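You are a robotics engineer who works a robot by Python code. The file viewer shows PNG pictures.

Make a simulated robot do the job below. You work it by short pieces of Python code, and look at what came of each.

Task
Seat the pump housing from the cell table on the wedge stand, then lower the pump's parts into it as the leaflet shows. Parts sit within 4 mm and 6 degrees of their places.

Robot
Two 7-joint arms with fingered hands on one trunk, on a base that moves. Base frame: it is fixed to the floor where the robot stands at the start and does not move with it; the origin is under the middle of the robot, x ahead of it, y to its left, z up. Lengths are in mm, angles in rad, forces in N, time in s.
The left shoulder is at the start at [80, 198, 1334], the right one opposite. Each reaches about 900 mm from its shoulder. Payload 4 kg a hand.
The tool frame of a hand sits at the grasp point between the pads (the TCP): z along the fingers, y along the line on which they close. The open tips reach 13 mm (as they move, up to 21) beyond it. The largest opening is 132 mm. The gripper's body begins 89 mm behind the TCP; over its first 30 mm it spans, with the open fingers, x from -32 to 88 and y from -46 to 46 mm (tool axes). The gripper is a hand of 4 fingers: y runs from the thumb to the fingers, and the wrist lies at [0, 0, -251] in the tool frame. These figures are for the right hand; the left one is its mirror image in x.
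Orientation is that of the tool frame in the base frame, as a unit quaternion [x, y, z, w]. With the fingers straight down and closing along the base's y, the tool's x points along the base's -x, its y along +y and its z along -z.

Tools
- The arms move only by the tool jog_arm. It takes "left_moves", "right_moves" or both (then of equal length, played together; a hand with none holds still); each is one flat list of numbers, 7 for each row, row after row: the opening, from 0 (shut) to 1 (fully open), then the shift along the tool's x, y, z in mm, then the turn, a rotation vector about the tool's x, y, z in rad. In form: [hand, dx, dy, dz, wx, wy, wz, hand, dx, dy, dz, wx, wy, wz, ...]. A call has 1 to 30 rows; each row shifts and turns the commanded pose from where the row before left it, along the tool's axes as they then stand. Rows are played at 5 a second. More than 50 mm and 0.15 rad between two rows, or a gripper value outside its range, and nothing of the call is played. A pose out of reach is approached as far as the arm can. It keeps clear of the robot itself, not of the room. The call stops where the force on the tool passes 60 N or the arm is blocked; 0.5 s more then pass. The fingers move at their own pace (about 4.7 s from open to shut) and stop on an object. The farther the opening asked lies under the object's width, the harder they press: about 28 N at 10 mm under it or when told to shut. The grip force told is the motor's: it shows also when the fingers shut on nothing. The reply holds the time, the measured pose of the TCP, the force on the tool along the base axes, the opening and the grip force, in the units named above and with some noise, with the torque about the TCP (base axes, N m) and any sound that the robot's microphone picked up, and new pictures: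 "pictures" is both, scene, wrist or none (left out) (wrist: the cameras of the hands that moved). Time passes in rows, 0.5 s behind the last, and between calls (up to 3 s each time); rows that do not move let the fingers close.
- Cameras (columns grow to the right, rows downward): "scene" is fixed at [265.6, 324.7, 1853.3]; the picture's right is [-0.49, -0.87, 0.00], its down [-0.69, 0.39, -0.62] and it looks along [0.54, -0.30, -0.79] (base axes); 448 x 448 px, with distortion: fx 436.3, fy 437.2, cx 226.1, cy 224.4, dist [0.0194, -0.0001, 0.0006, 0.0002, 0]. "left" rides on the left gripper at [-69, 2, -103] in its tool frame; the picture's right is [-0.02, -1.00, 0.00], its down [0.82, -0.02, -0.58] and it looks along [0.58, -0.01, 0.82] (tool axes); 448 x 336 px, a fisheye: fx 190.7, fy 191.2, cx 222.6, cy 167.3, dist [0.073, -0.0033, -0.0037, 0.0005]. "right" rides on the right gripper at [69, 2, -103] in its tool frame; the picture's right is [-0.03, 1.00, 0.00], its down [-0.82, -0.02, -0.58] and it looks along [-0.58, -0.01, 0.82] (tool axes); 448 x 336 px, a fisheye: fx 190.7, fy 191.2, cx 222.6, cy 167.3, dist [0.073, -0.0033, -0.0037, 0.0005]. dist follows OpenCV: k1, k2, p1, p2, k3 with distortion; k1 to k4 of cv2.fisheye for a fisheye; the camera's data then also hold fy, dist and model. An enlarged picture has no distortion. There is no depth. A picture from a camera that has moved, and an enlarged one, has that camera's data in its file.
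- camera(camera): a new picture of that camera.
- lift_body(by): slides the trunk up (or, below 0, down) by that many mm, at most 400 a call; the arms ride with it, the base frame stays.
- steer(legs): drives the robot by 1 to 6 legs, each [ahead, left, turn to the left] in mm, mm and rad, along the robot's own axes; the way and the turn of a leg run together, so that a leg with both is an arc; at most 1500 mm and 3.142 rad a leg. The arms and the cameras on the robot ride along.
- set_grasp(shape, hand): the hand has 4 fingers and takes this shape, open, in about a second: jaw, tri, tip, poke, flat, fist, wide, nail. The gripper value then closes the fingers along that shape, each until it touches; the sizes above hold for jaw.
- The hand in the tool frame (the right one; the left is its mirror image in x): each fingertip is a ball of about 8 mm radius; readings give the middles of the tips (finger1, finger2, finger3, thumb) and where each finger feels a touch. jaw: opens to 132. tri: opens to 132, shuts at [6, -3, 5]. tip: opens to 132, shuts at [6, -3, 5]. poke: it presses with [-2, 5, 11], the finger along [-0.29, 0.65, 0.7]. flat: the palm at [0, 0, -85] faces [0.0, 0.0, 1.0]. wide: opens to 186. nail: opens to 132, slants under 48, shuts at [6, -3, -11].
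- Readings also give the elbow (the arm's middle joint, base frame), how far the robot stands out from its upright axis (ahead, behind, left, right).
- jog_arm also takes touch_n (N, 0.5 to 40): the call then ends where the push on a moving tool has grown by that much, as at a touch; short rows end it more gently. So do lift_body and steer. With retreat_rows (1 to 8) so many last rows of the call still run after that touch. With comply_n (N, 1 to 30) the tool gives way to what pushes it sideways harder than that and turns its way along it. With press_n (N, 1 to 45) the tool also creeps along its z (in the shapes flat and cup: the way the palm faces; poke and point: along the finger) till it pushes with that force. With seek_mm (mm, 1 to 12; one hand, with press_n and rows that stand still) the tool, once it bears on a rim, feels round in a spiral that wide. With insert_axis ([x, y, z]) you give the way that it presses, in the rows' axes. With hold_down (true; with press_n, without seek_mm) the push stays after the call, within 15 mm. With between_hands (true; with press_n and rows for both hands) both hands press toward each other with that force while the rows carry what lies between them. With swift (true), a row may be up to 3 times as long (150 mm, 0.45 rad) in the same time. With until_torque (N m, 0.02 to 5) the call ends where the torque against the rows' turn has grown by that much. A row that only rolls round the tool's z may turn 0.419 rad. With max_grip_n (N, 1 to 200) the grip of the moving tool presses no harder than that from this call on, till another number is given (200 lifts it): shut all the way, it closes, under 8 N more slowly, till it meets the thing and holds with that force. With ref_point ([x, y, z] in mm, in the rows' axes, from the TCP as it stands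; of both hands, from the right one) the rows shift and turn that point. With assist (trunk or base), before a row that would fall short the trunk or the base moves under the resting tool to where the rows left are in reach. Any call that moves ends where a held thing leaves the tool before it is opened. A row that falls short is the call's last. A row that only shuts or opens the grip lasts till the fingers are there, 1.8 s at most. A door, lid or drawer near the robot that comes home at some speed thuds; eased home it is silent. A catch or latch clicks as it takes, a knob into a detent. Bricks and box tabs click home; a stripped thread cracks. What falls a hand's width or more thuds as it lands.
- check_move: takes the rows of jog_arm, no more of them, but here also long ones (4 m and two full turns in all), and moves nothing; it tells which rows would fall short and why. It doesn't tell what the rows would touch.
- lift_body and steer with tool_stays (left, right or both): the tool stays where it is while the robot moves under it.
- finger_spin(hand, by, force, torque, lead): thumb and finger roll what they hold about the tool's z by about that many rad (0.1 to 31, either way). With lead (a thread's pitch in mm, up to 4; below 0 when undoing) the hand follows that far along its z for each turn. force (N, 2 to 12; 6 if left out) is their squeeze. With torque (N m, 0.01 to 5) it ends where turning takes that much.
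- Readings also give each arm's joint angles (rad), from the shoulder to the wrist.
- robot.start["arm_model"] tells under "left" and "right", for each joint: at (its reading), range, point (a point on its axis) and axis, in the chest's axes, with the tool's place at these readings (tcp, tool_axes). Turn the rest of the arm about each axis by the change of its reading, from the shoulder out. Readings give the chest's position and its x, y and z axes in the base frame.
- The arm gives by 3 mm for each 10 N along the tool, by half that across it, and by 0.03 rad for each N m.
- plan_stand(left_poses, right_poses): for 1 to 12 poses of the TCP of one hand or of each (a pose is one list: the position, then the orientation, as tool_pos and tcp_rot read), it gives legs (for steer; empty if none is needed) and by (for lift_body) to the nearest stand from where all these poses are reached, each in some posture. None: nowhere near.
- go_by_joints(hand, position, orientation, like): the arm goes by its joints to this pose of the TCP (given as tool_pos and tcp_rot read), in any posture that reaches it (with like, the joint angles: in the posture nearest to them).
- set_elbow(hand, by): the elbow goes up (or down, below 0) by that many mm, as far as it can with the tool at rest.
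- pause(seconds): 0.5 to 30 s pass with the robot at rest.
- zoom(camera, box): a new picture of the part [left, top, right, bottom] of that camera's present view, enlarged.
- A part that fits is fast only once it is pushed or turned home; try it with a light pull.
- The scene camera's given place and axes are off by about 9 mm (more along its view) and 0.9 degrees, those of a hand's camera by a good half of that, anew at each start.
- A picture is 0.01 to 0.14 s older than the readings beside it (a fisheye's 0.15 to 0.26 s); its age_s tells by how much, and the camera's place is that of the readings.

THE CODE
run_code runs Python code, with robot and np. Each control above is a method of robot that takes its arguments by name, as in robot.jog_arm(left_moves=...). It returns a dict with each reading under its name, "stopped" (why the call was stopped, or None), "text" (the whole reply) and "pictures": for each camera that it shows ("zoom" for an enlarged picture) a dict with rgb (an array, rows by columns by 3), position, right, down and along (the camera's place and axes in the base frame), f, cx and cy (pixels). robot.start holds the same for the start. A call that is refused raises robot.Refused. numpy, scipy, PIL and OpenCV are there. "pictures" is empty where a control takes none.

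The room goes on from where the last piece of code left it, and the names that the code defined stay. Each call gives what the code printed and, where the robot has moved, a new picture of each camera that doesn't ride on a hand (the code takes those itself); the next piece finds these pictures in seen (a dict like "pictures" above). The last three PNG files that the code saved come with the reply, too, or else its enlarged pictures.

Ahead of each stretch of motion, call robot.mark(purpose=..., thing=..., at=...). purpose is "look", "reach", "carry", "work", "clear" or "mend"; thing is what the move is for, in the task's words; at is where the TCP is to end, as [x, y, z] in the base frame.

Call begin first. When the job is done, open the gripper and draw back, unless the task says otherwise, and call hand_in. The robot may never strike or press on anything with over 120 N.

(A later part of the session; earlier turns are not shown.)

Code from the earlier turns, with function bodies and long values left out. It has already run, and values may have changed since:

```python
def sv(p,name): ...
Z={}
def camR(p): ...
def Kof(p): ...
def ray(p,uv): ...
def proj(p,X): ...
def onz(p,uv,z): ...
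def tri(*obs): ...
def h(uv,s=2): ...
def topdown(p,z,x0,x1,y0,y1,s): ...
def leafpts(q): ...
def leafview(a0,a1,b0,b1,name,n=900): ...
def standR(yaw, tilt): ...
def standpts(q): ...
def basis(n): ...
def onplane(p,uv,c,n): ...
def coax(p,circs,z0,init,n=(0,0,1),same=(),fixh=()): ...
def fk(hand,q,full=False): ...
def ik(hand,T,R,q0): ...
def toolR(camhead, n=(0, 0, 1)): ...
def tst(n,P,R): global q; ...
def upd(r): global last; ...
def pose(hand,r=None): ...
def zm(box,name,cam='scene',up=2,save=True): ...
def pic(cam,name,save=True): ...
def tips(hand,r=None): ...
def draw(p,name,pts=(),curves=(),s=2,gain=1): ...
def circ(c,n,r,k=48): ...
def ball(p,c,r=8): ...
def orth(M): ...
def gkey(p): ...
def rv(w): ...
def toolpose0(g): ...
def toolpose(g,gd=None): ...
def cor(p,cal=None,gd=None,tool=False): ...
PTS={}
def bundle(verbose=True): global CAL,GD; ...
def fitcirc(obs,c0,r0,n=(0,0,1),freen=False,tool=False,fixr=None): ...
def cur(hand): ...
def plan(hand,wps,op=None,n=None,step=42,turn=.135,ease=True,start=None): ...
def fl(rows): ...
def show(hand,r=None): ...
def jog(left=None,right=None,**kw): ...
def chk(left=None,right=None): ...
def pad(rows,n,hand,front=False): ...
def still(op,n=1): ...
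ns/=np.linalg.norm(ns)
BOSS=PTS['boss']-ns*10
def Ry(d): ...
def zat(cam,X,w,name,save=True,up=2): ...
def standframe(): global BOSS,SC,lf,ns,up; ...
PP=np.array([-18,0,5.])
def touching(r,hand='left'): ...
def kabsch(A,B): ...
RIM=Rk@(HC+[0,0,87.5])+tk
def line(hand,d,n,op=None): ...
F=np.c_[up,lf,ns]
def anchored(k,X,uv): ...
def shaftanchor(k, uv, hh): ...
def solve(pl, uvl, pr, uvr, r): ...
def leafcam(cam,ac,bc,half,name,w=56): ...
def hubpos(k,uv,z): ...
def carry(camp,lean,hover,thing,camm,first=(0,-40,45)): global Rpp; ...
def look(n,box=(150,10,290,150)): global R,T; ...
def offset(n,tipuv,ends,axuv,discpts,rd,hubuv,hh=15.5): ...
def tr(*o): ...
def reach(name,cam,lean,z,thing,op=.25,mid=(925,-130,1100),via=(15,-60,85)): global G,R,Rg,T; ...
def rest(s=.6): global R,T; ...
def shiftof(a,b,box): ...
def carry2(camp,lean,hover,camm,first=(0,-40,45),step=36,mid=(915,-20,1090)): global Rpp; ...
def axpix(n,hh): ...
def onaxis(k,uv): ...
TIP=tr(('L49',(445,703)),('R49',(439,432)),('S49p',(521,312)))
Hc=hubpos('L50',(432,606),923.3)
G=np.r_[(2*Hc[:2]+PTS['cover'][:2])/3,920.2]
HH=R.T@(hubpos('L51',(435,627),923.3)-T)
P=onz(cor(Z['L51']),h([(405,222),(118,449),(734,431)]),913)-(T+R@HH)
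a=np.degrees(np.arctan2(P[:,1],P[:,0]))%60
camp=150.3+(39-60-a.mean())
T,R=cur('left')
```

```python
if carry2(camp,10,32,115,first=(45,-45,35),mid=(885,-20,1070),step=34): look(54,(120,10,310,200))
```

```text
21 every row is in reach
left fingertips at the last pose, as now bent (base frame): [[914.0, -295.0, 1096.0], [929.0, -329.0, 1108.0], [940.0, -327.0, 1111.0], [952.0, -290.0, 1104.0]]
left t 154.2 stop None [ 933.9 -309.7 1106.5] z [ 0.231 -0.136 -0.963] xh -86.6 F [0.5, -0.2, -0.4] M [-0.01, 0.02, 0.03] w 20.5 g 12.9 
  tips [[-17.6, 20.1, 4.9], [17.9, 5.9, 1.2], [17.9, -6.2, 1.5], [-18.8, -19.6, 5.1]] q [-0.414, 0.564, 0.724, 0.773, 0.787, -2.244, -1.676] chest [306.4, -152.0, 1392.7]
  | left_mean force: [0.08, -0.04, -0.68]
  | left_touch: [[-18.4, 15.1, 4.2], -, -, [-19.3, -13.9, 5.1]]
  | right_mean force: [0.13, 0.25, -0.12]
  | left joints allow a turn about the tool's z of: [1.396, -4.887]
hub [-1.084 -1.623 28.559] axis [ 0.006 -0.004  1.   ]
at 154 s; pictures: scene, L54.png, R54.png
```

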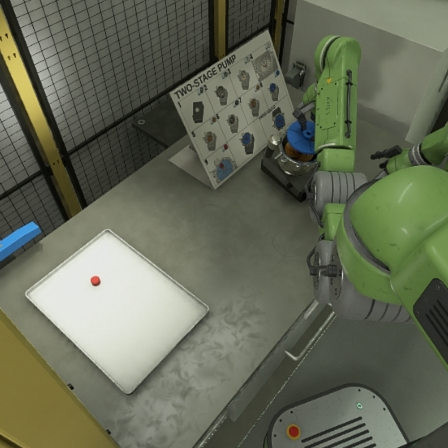

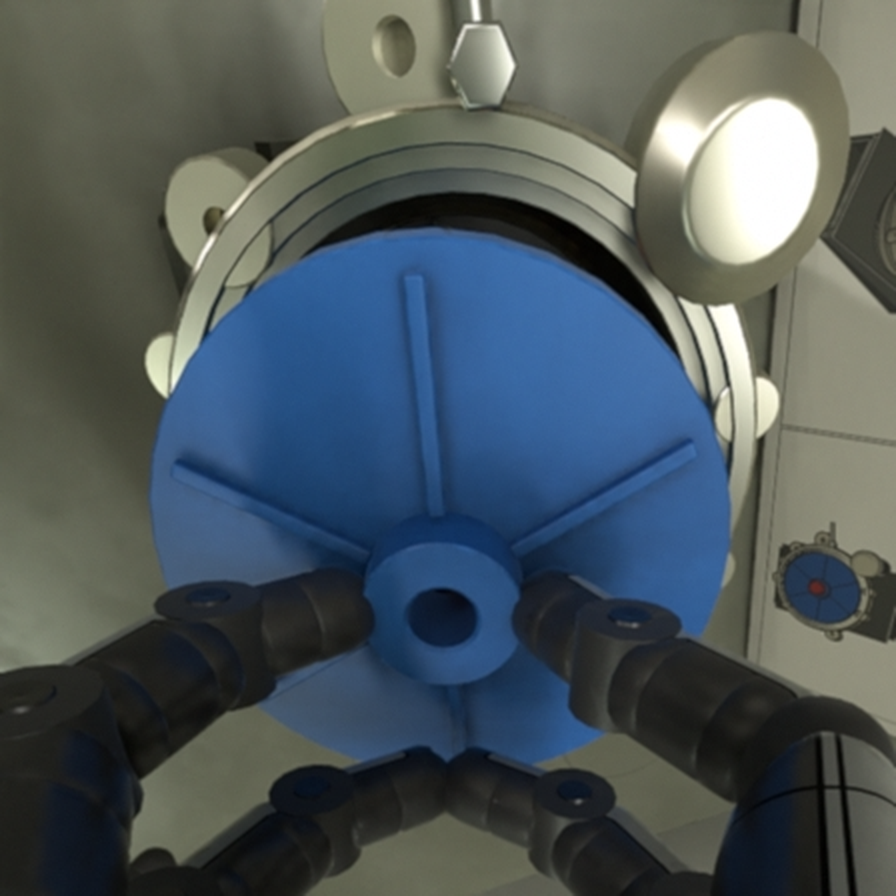

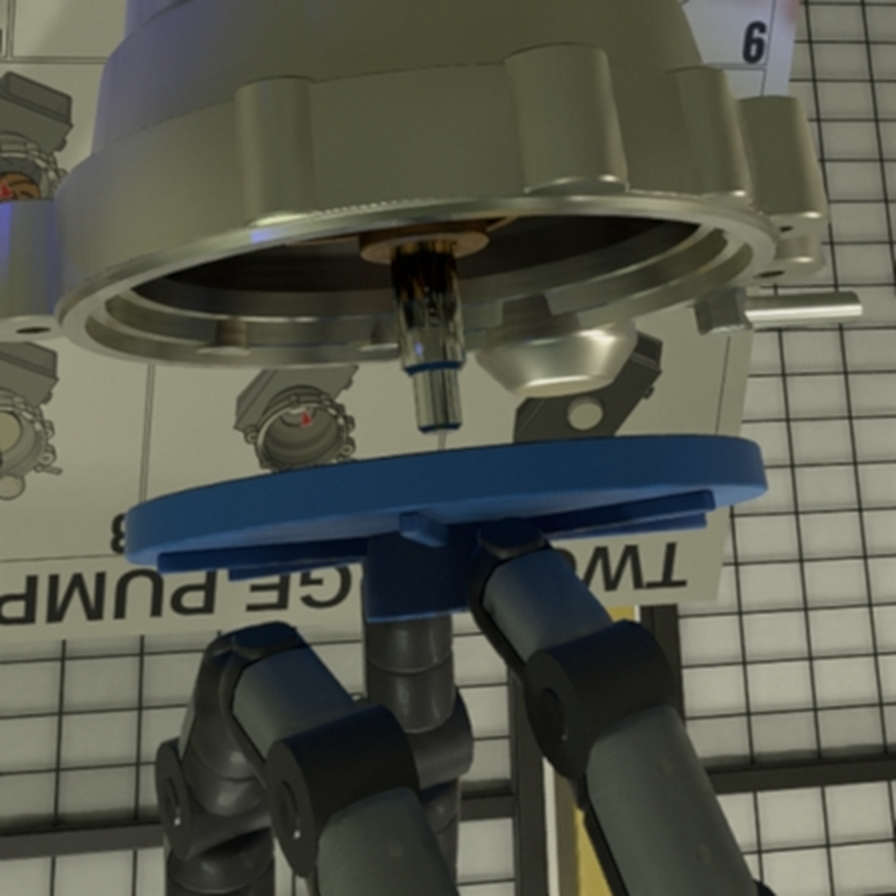

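```python
o=offset(54,(440,433),[(126,557),(768,487)],axpix(54,30),[(149,500),(731,505),(430,233),(240,305),(630,305),(165,405),(705,395),(310,748),(580,750)],53.7,(441,618),12.3)
print((TIP-BOSS)@F,(RIM-BOSS)@F)
if np.hypot(o[0],o[1])<3:
    d0=(T+R@HH-TIP)@F-np.r_[o[:2],0]
    r=jog(np.vstack([line('left',F@[-o[0],-o[1]-.4,-4.5],1),still(.12,2)]));look(55,(120,10,310,200));print(d0)
```

```text
shift [-0.  0.  0.]
disc centre [-1.035 -2.    14.425] tilt [1.175 2.397] [53.619 12.832] 3.9077370671369636
[ -0.574   3.115 110.148] [-0.157  1.875 89.207]
left t 155.3 stop None [ 934.3 -307.5 1103. ] z [ 0.231 -0.136 -0.963] xh -86.6 F [0.4, -0.1, -0.6] M [0.0, 0.03, 0.0] w 20.5 g 13.0 
  tips [[-17.6, 20.1, 4.9], [17.9, 5.9, 1.2], [17.9, -6.2, 1.5], [-18.8, -19.6, 5.1]] q [-0.408, 0.56, 0.717, 0.777, 0.782, -2.232, -1.688] chest [306.3, -152.0, 1392.7]
  | left_mean force: [0.41, 0.05, -1.28]
  | left_touch: [[-18.4, 14.8, 4.6], -, -, [-18.7, -13.8, 5.2]]
  | right_mean force: [-0.04, -0.04, -0.06]
  | left joints allow a turn about the tool's z of: [1.396, -4.887]
hub [-1.015  1.093 24.584] axis [ 0.005 -0.004  1.   ]
[-0.049  0.376 28.559]
at 155 s; pictures: scene, L55.png, R55.png
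```

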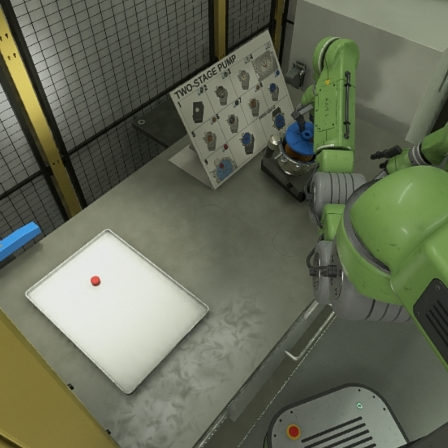

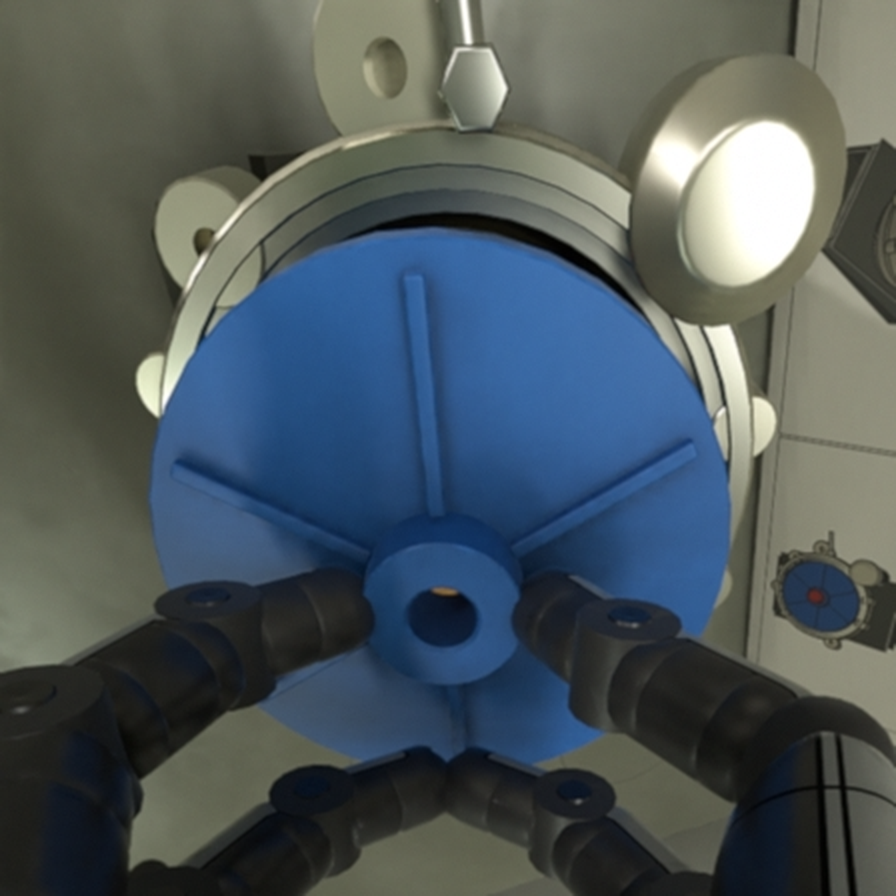

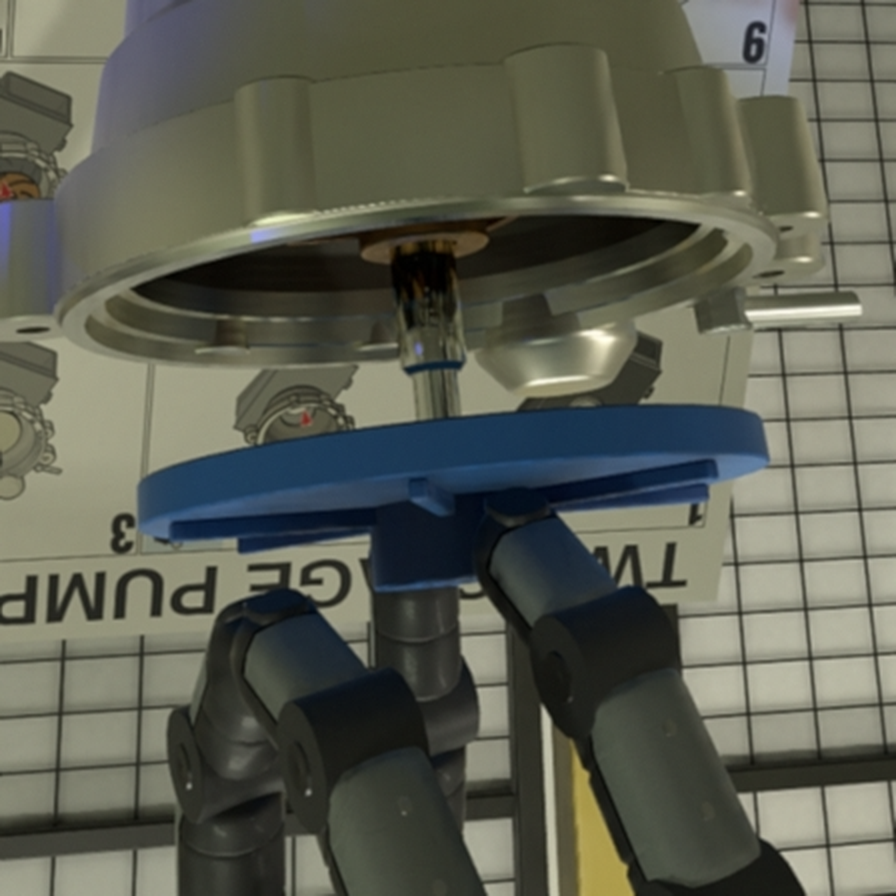

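```python
o=offset(55,(440,433),[(139,528),(771,460)],axpix(55,30),[(149,500),(731,505),(430,233),(240,305),(630,305),(165,405),(705,395),(310,748),(580,750)],53.7,(441,618),12.3)
pr=anchored('R55',TIP,(440,433));c=TIP+F@o[:3]
draw(pr,'o',curves=[circ(c,F@np.r_[o[3:5],1],53.7,72),TIP+np.outer(np.arange(-30,30,3),ns),circ(RIM,ns,64.8,72)],pts=[c]);
draw(cor(Z['L55']),'o2',curves=[circ(c,F@np.r_[o[3:5],1],53.7,72),TIP+np.outer(np.arange(-30,30,3),ns),circ(RIM,ns,64.8,72)],pts=[c]);
```

```text
shift [-0.  0. -0.]
disc centre [-0.96   0.386 10.149] tilt [1.151 2.103] [53.836 12.634] 2.6658952392363062
at 155 s; pictures: o.png, o2.png
```

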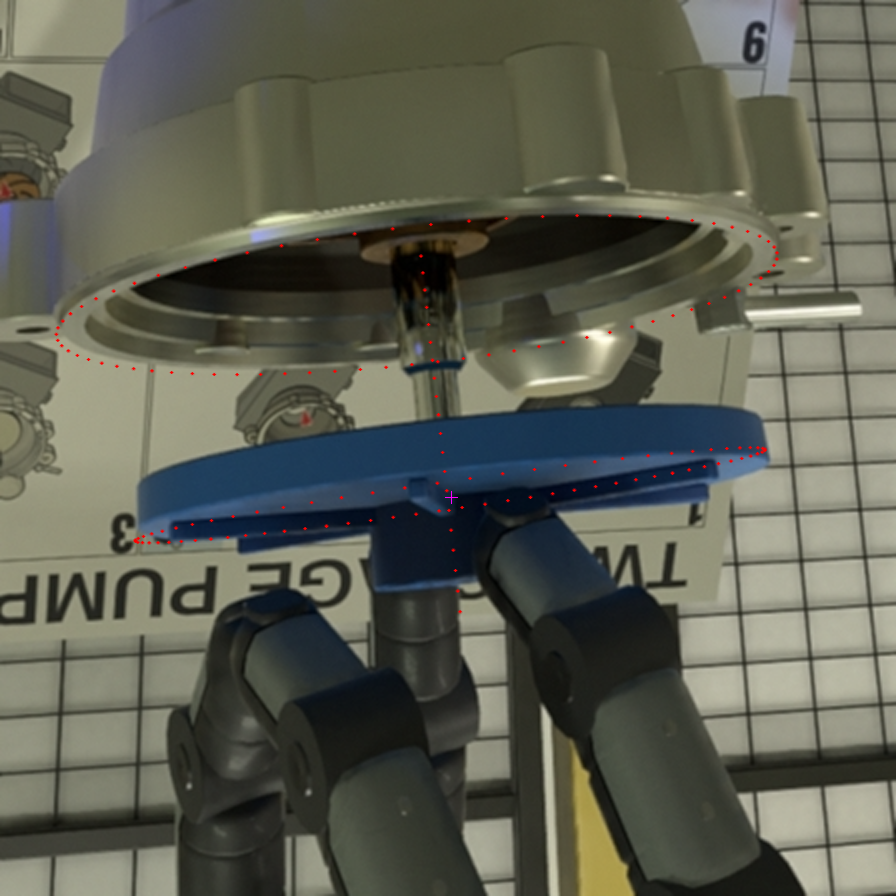

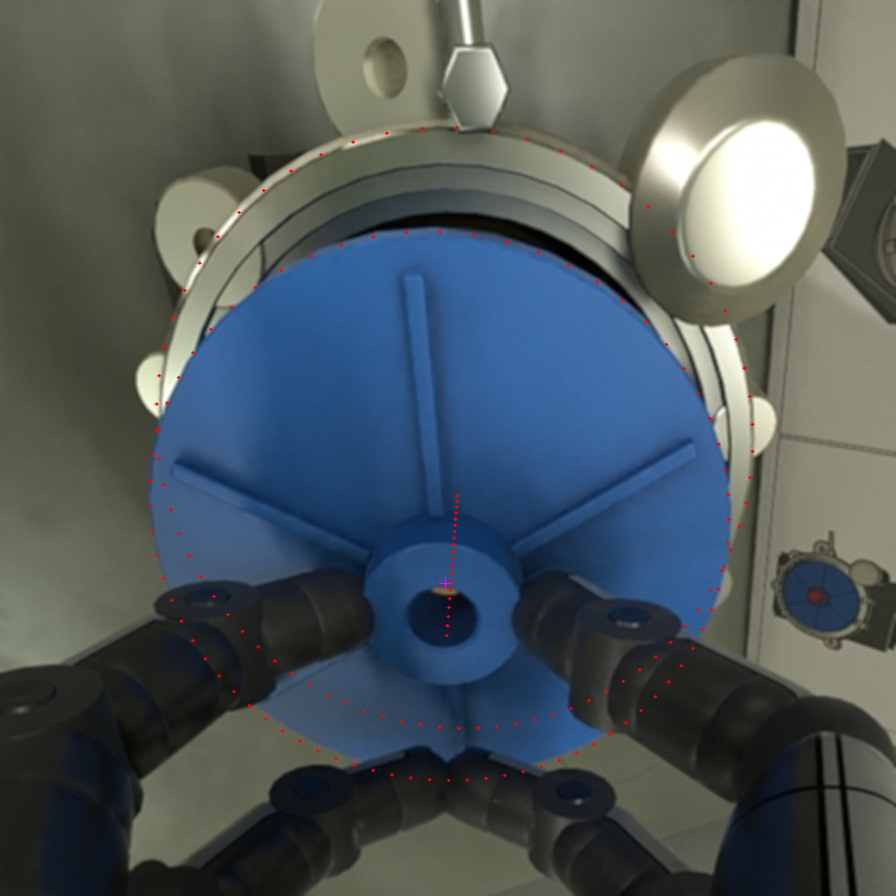

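```python
r=jog(np.vstack([line('left',F@[.9,-1.0,-4],1),line('left',F@[0,-.3,-24],6),line('left',F@[0,0,-12],6)]),touch_n=4);look(56,(120,10,310,200))
```

```text
left t 158.3 stop stopped in row 13 (left hand): the force on the tool changed by as much as was asked; the commanded pose now lies on the row's line, as far along as the tool got [ 942.4 -308.2 1069.8] z [ 0.235 -0.136 -0.962] xh -86.4 F [-0.2, 0.6, -0.6] M [-0.01, 0.01, 0.02] w 20.0 g 12.0 
  tips [[-17.6, 20.1, 4.9], [17.9, 5.9, 1.2], [17.9, -6.2, 1.5], [-18.8, -19.6, 5.1]] q [-0.401, 0.569, 0.632, 0.784, 0.709, -2.11, -1.766] chest [306.0, -151.5, 1392.6]
  | left_touch: [[-16.8, 15.6, 4.9], -, -, [-18.3, -13.5, 5.7]]
  | left joints allow a turn about the tool's z of: [1.222, -4.887]
  | stopped in row 13 (left hand): the force on the tool changed by as much as was asked; the commanded pose now lies on the row's line, as far along as the tool got
hub [ 0.057 -0.809 -9.926] axis [ 0.001 -0.002  1.   ]
at 158 s; pictures: scene, L56.png, R56.png
```

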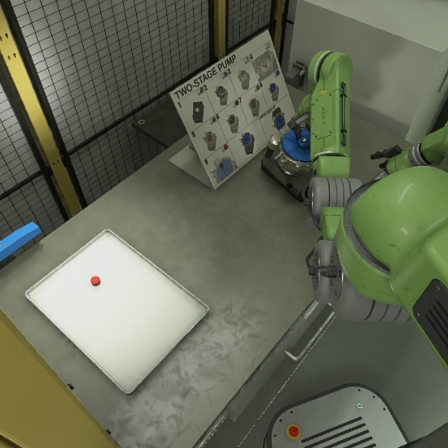

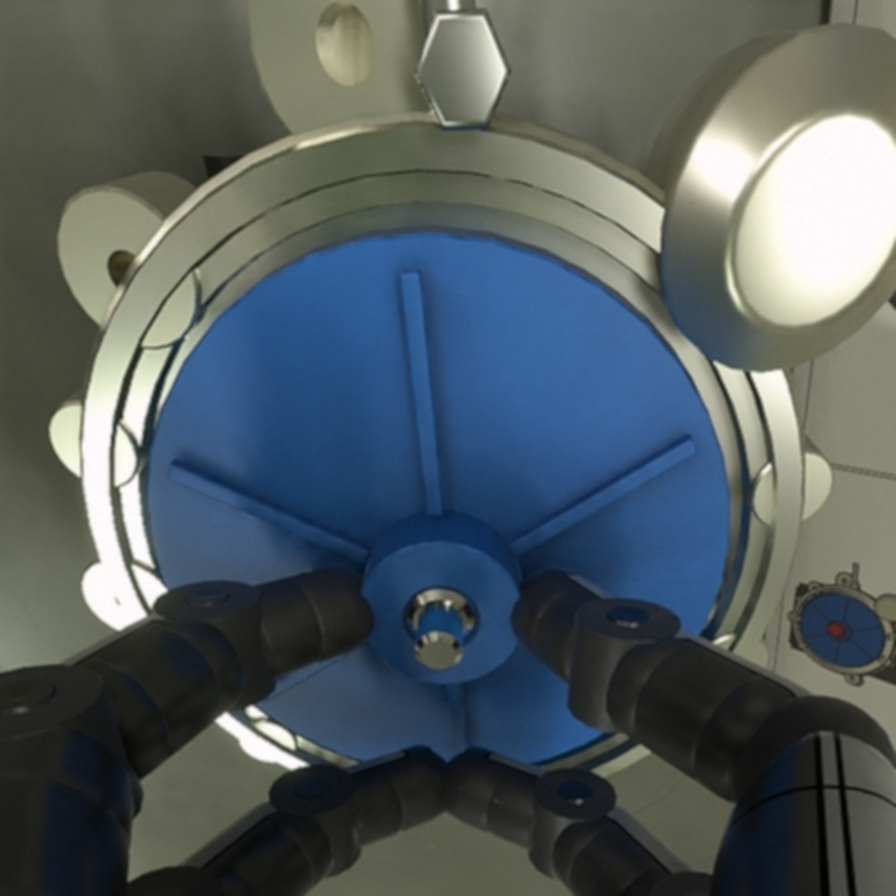

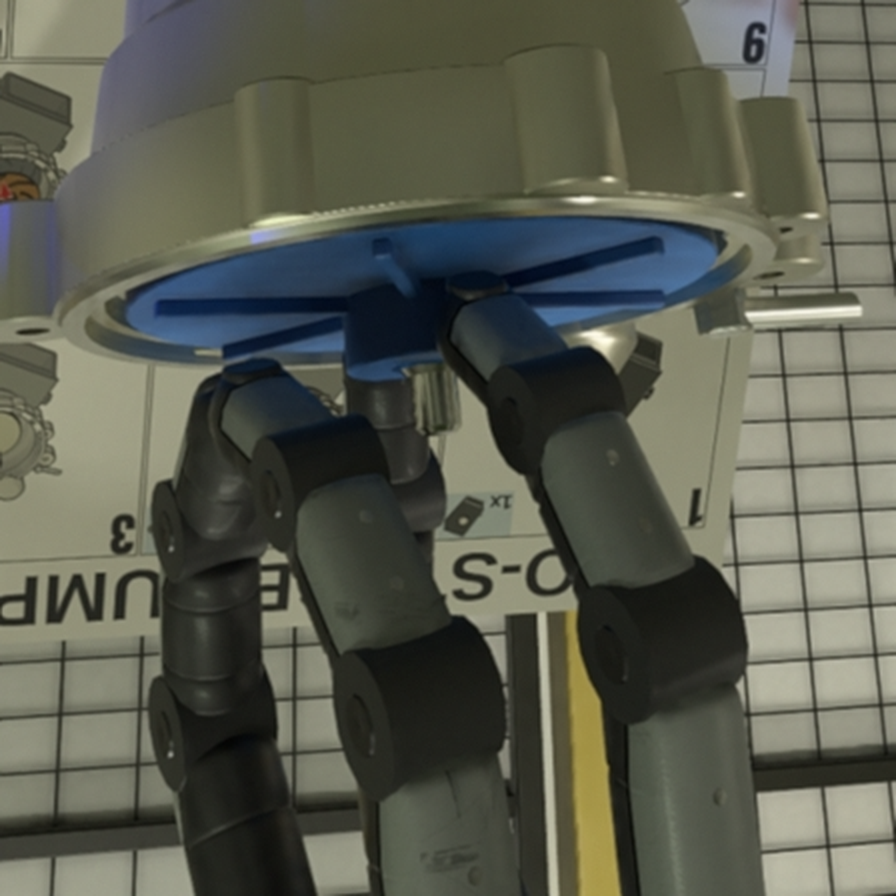

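```python
robot.mark(purpose='clear',thing='blue cover',at=fl(T+ns*38))
r=jog(np.vstack([still(.25),plan('left',[(T+ns*38,None)],step=20,op=.25),still(.25)]))
look(57,(120,0,310,190));zm([195,215,255,275],'R57t','right')
Rg=toolR(150)@Ry(12);G=np.r_[PTS['cap'][:2],915];Rm=toolR(112,ns+[0,0,1])@Ry(15)
rl=plan('left',[(np.array([925,-100,1095])-Rm@PP,Rm),(G+[5,-70,70]-Rg@PP,Rg),(G+[0,0,24]-Rg@PP,Rg),(G-Rg@PP,Rg)],op=.25);chk(rl)
```

```text
left t 160.4 stop None [ 936.4 -309.7 1105.5] z [ 0.235 -0.137 -0.962] xh -86.6 F [0.0, -0.2, 0.3] M [0.02, 0.01, 0.0] w 31.8 g 0.0 
  tips [[-18.2, 24.6, 4.9], [18.4, 23.4, 4.5], [18.7, -24.1, 5.4], [-19.5, -25.1, 6.4]] q [-0.408, 0.565, 0.723, 0.768, 0.777, -2.227, -1.691] chest [306.5, -152.0, 1392.7]
  | left joints allow a turn about the tool's z of: [1.396, -4.887]
hub [ 2.288 -1.201 26.874] axis [ 0.001 -0.001  1.   ]
every row is in reach
left fingertips at the last pose, as now bent (base frame): [[892.0, 312.0, 917.0], [923.0, 295.0, 924.0], [947.0, 337.0, 924.0], [916.0, 355.0, 916.0]]
at 160 s; pictures: scene, L57.png, R57.png, R57t.png
```

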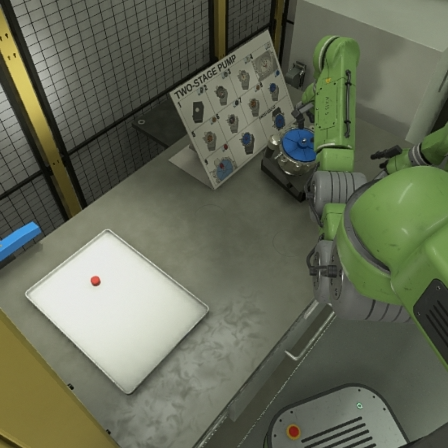

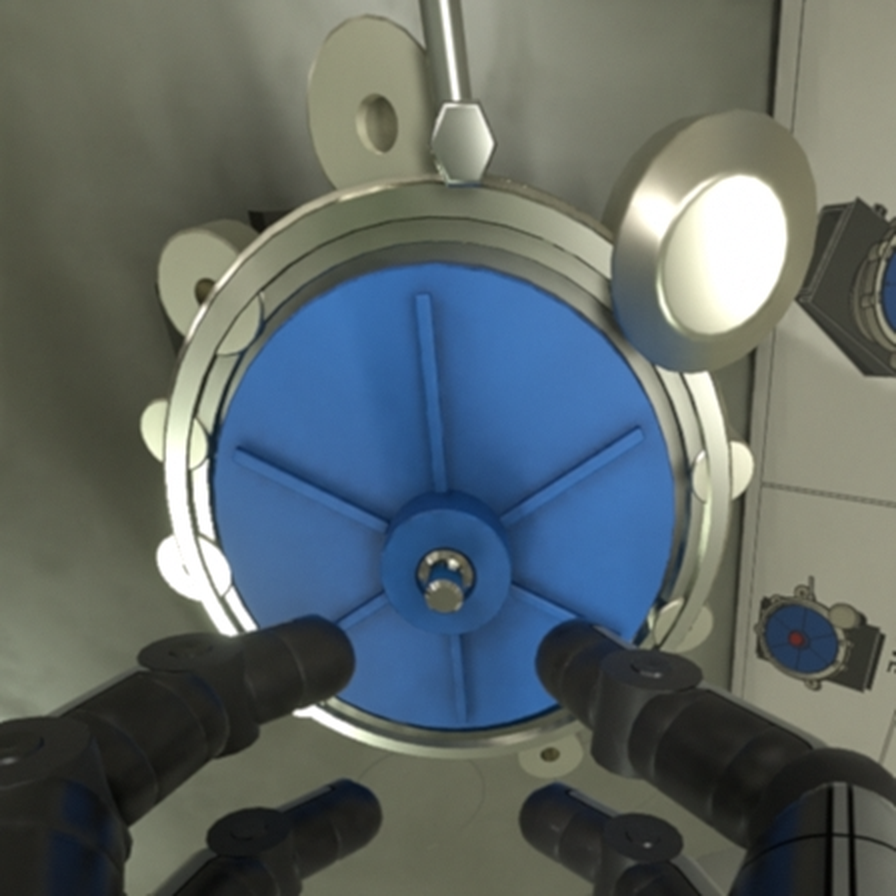

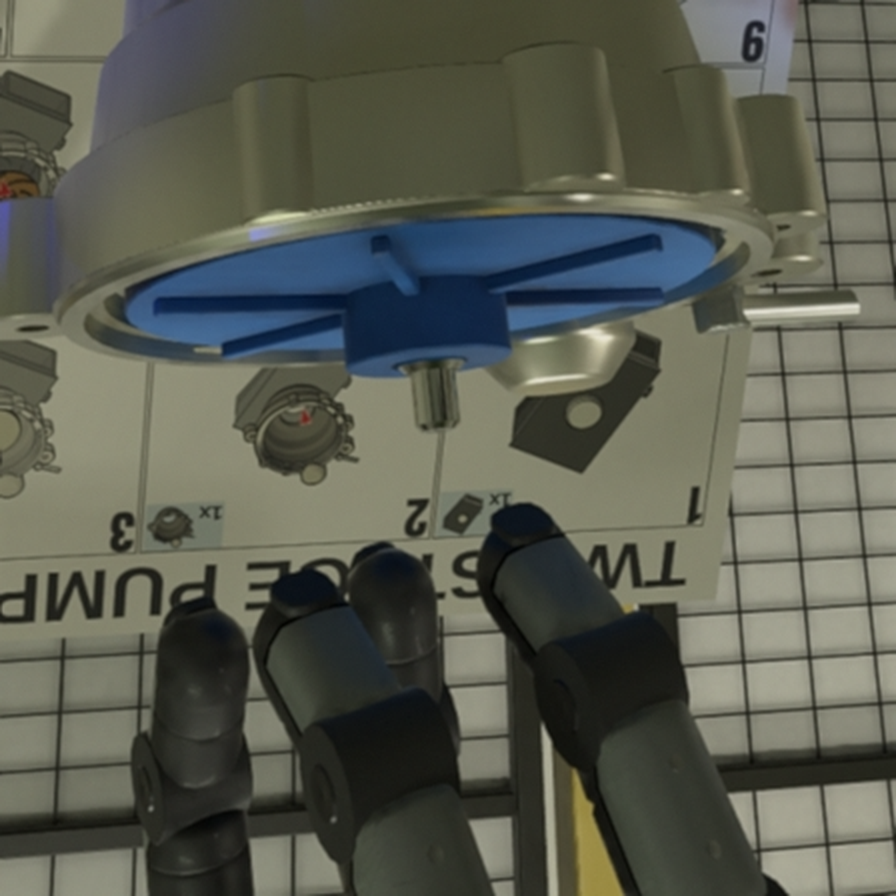

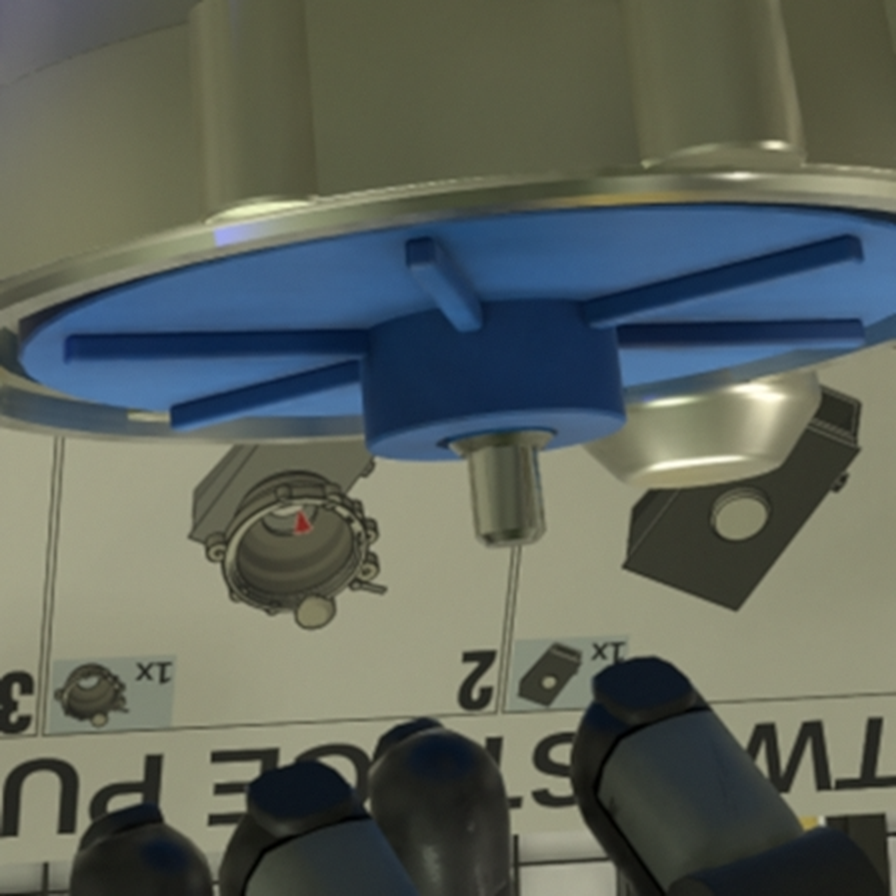

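```python
zm([190,95,250,155],'L57t','left',save=False)
reach('cap',135,12,915,'red cap',op=.25,mid=(925,-100,1095),via=(5,-70,70));rest(.5);print(T+R@PP-G)
jog(np.vstack([plan('left',[(G+[0,0,14]-R@PP,None),(G+[0,0,6]-R@PP,None)],op=.23,step=9),still(.23)]))
T,R=cur('left');zm([165,80,265,180],'L58','left',save=False);draw(cor(Z['L58']),'o',curves=[circ(PTS['cap'],(0,0,1),9.1,24)]);print(T+R@PP-G);zm([255,110,340,195],'S58p');draw(Z['L57t'],'L57t');
```

```text
16 every row is in reach
left fingertips at the last pose, as now bent (base frame): [[887.0, 315.0, 917.0], [913.0, 291.0, 924.0], [947.0, 325.0, 924.0], [922.0, 351.0, 915.0]]
left t 164.8 stop None [916.2 320.9 947.4] z [ 0.145 -0.148 -0.978] xh -44.9 F [-0.2, -0.5, 1.1] M [0.01, -0.05, -0.02] w 32.3 g 0.1 
  tips [[-18.2, 24.6, 4.9], [18.4, 23.4, 4.5], [18.7, -24.1, 5.4], [-19.5, -25.1, 6.4]] q [0.794, 0.6, 0.419, 0.67, 0.881, -2.025, -2.278] chest [306.3, -149.9, 1391.0]
  | left joints allow a turn about the tool's z of: [0.698, -5.411]
[-4.328 -1.365 23.8  ]
[-4.329 -1.424 23.853]
left t 166.4 stop None [919.5 321.9 930.5] z [ 0.144 -0.15  -0.978] xh -45.0 F [0.1, -0.3, -0.8] M [-0.01, 0.01, 0.02] w 29.5 g 0.1 
  tips [[-18.1, 22.8, 4.9], [18.2, 22.5, 5.4], [18.3, -22.6, 5.3], [-18.8, -22.7, 6.1]] q [0.794, 0.648, 0.346, 0.637, 0.838, -1.943, -2.332] chest [306.2, -150.0, 1391.0]
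  | left joints allow a turn about the tool's z of: [0.698, -5.411]
[-0.609 -0.338  7.214]
at 166 s; pictures: scene, o.png, S58p.png, L57t.png
```

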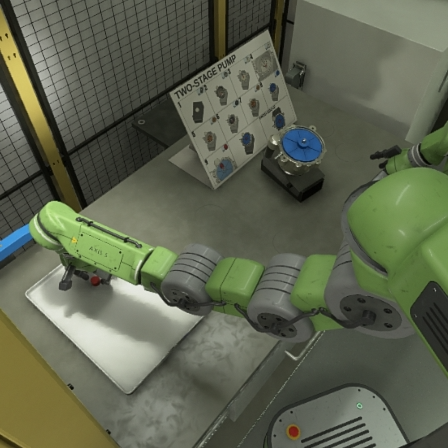

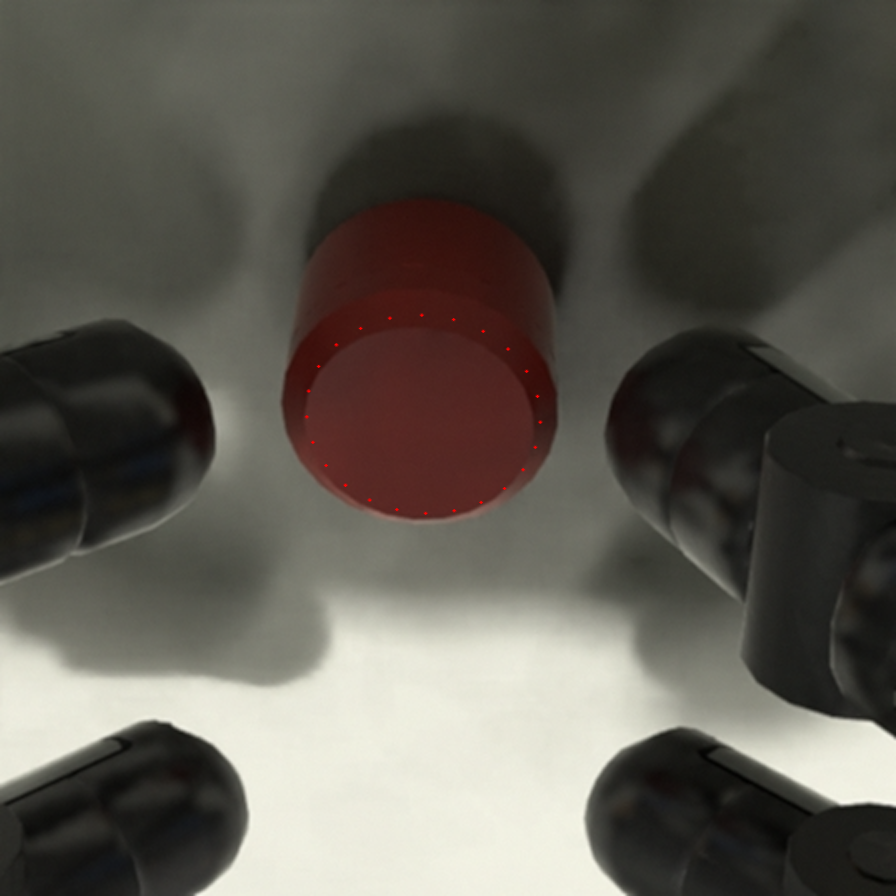

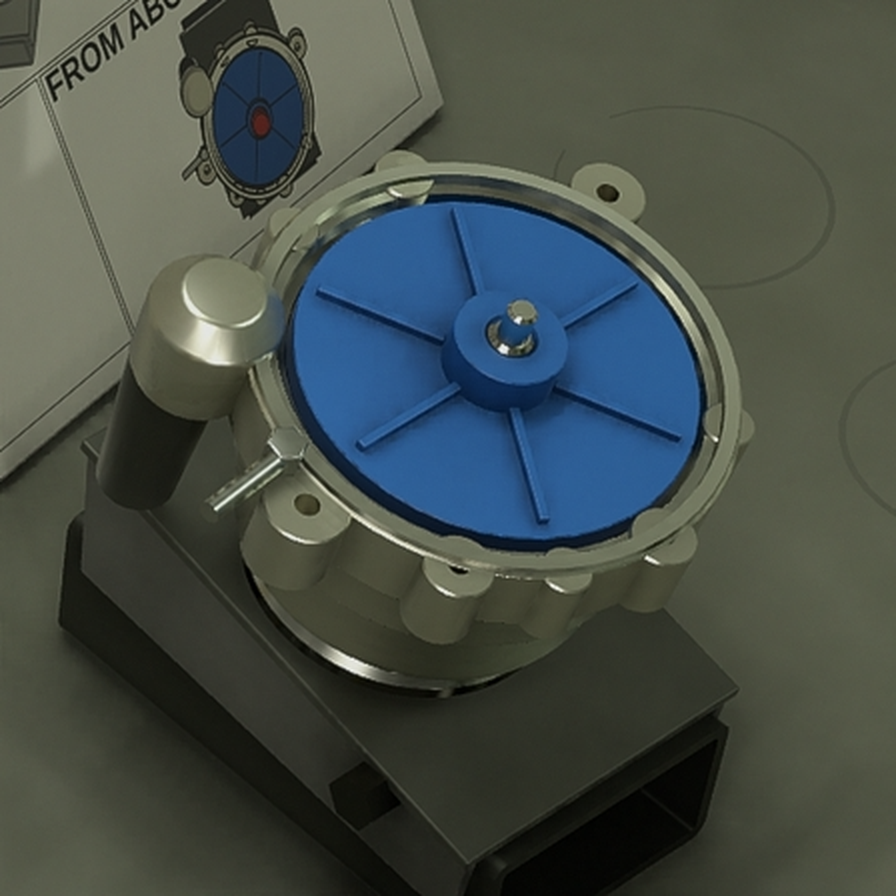

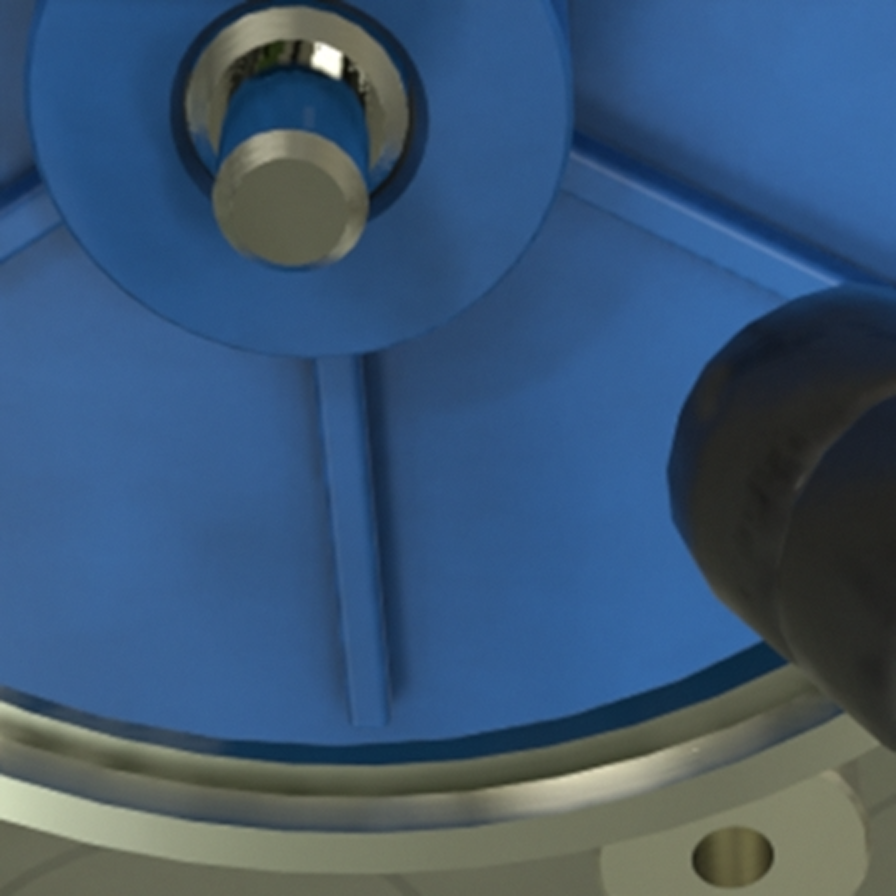

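```python
TIP=tr(('L57t',(289,211)),('R57t',(511,546)),('S58p',(522,311)))
Hc=hubpos('L58',(420,425),919);print(Hc-PTS['cap']);G=np.r_[(Hc[:2]+PTS['cap'][:2])/2,914.4]
jog(np.vstack([plan('left',[(G+[0,0,3]-R@PP,None),(G-R@PP,None)],n=2,op=.2),still(.2),still(.07),still(.07,2)]),max_grip_n=14);T,R=cur('left');zm([165,80,265,180],'L59','left');print(T+R@PP-G)
```

```text
rel [  0.175   2.    109.604] [0.52 0.23 0.46]
[ 0.236 -0.617 -0.066]
left t 168.4 stop None [922.2 323.8 924.6] z [ 0.145 -0.148 -0.978] xh -44.9 F [-0.5, 0.1, -0.1] M [-0.03, 0.0, -0.01] w 15.1 g 14.1 
  tips [[-18.1, 16.7, 5.1], [18.7, 4.7, 0.5], [17.9, -6.0, 1.0], [-18.3, -14.5, 4.9]] q [0.792, 0.672, 0.312, 0.62, 0.819, -1.906, -2.354] chest [306.3, -149.9, 1391.0]
  | left_mean force: [0.22, -0.18, 0.2]
  | left_touch: [[-17.6, 11.1, 4.7], -, -, [-17.9, -10.0, 4.4]]
  | right_mean force: [0.08, -0.07, -0.09]
  | left joints allow a turn about the tool's z of: [0.698, -5.411]
[1.246 1.232 1.551]
at 168 s; pictures: scene, L59.png
```

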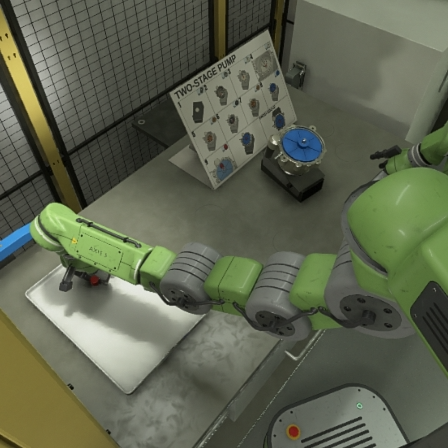

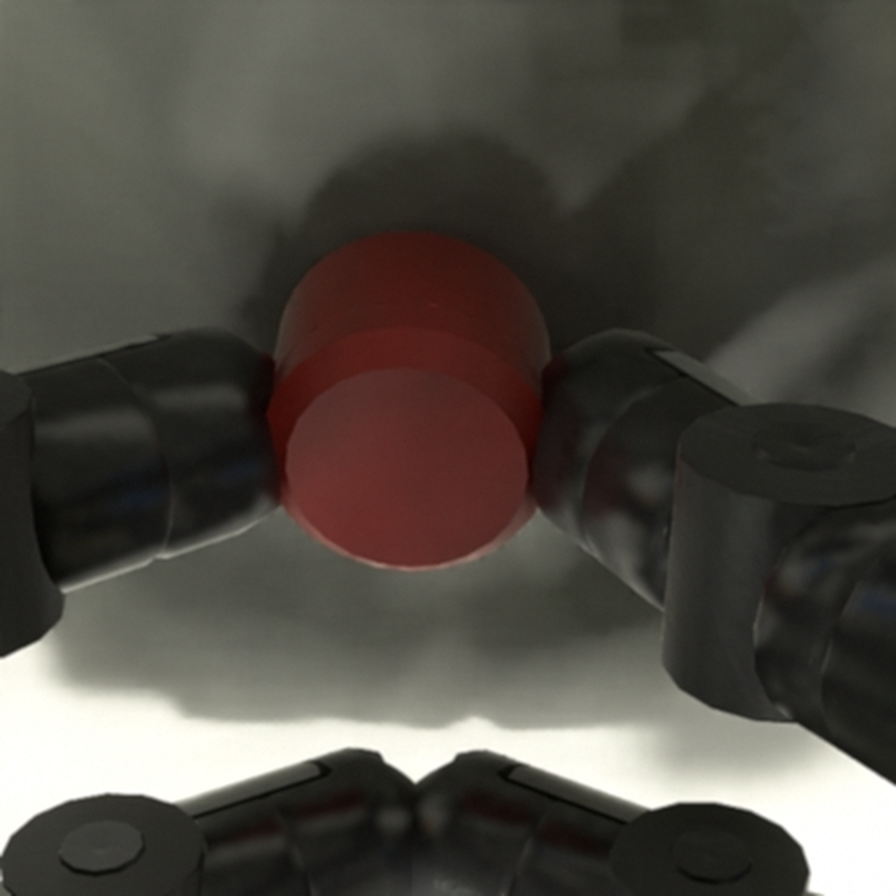

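```python
HH=R.T@(hubpos('L59',(407,472),919)-T);NH=R.T@[0,0,1.];print(HH)
robot.mark(purpose='carry',thing='red cap',at=fl(TIP+ns*4-toolR(90,ns)@Ry(12)@HH))
r=jog(line('left',[0,0,24],3))
if r['stopped'] is None and touching(r).count('[')>=3:
    if carry2(90,12,25,110,first=(5,-55,35),mid=(925,-10,1070)):
        T,R=cur('left');zm([165,60,265,160],'L60','left');cur('right');zm([195,220,255,280],'R60','right');print('cap',(T+R@HH-TIP)@F,(R@NH)@F);zat('scene',TIP,50,'S60')
```

```text
[-16.691   0.337   2.161]
left t 169.4 stop None [921.6 323.  946.7] z [ 0.145 -0.148 -0.978] xh -44.9 F [0.0, 0.1, -0.9] M [-0.04, -0.02, -0.01] w 14.9 g 14.1 
  tips [[-18.1, 16.7, 5.1], [18.7, 4.7, 0.5], [17.9, -6.0, 1.0], [-18.3, -14.5, 4.9]] q [0.794, 0.641, 0.387, 0.639, 0.864, -1.995, -2.299] chest [306.3, -150.0, 1391.0]
  | left_touch: [[-17.5, 11.5, 5.1], -, -, [-18.2, -10.2, 5.2]]
  | left joints allow a turn about the tool's z of: [0.698, -5.411]
19 every row is in reach
left fingertips at the last pose, as now bent (base frame): [[920.0, -291.0, 1092.0], [930.0, -326.0, 1104.0], [941.0, -326.0, 1107.0], [952.0, -292.0, 1099.0]]
left t 174.8 stop None [ 936. -310. 1105.] z [ 0.222 -0.171 -0.96 ] xh -92.4 F [0.9, -0.2, 0.0] M [-0.01, -0.03, 0.01] w 15.0 g 14.1 
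  tips [[-18.6, 16.0, 4.9], [18.7, 4.7, 0.5], [17.9, -6.0, 1.0], [-18.1, -14.9, 5.2]] q [-0.394, 0.56, 0.716, 0.785, 0.815, -2.222, -1.796] chest [307.4, -151.6, 1392.7]
  | left_mean force: [0.29, 0.04, -0.03]
  | left_touch: [[-18.3, 10.9, 4.6], -, -, [-18.9, -10.2, 4.6]]
  | right_mean force: [0.12, -0.04, 0.08]
  | left joints allow a turn about the tool's z of: [1.222, -4.887]
cap [ 1.744 -1.832 26.062] [-0.006 -0.001  1.   ]
at 175 s; pictures: scene, L60.png, R60.png, S60.png
```

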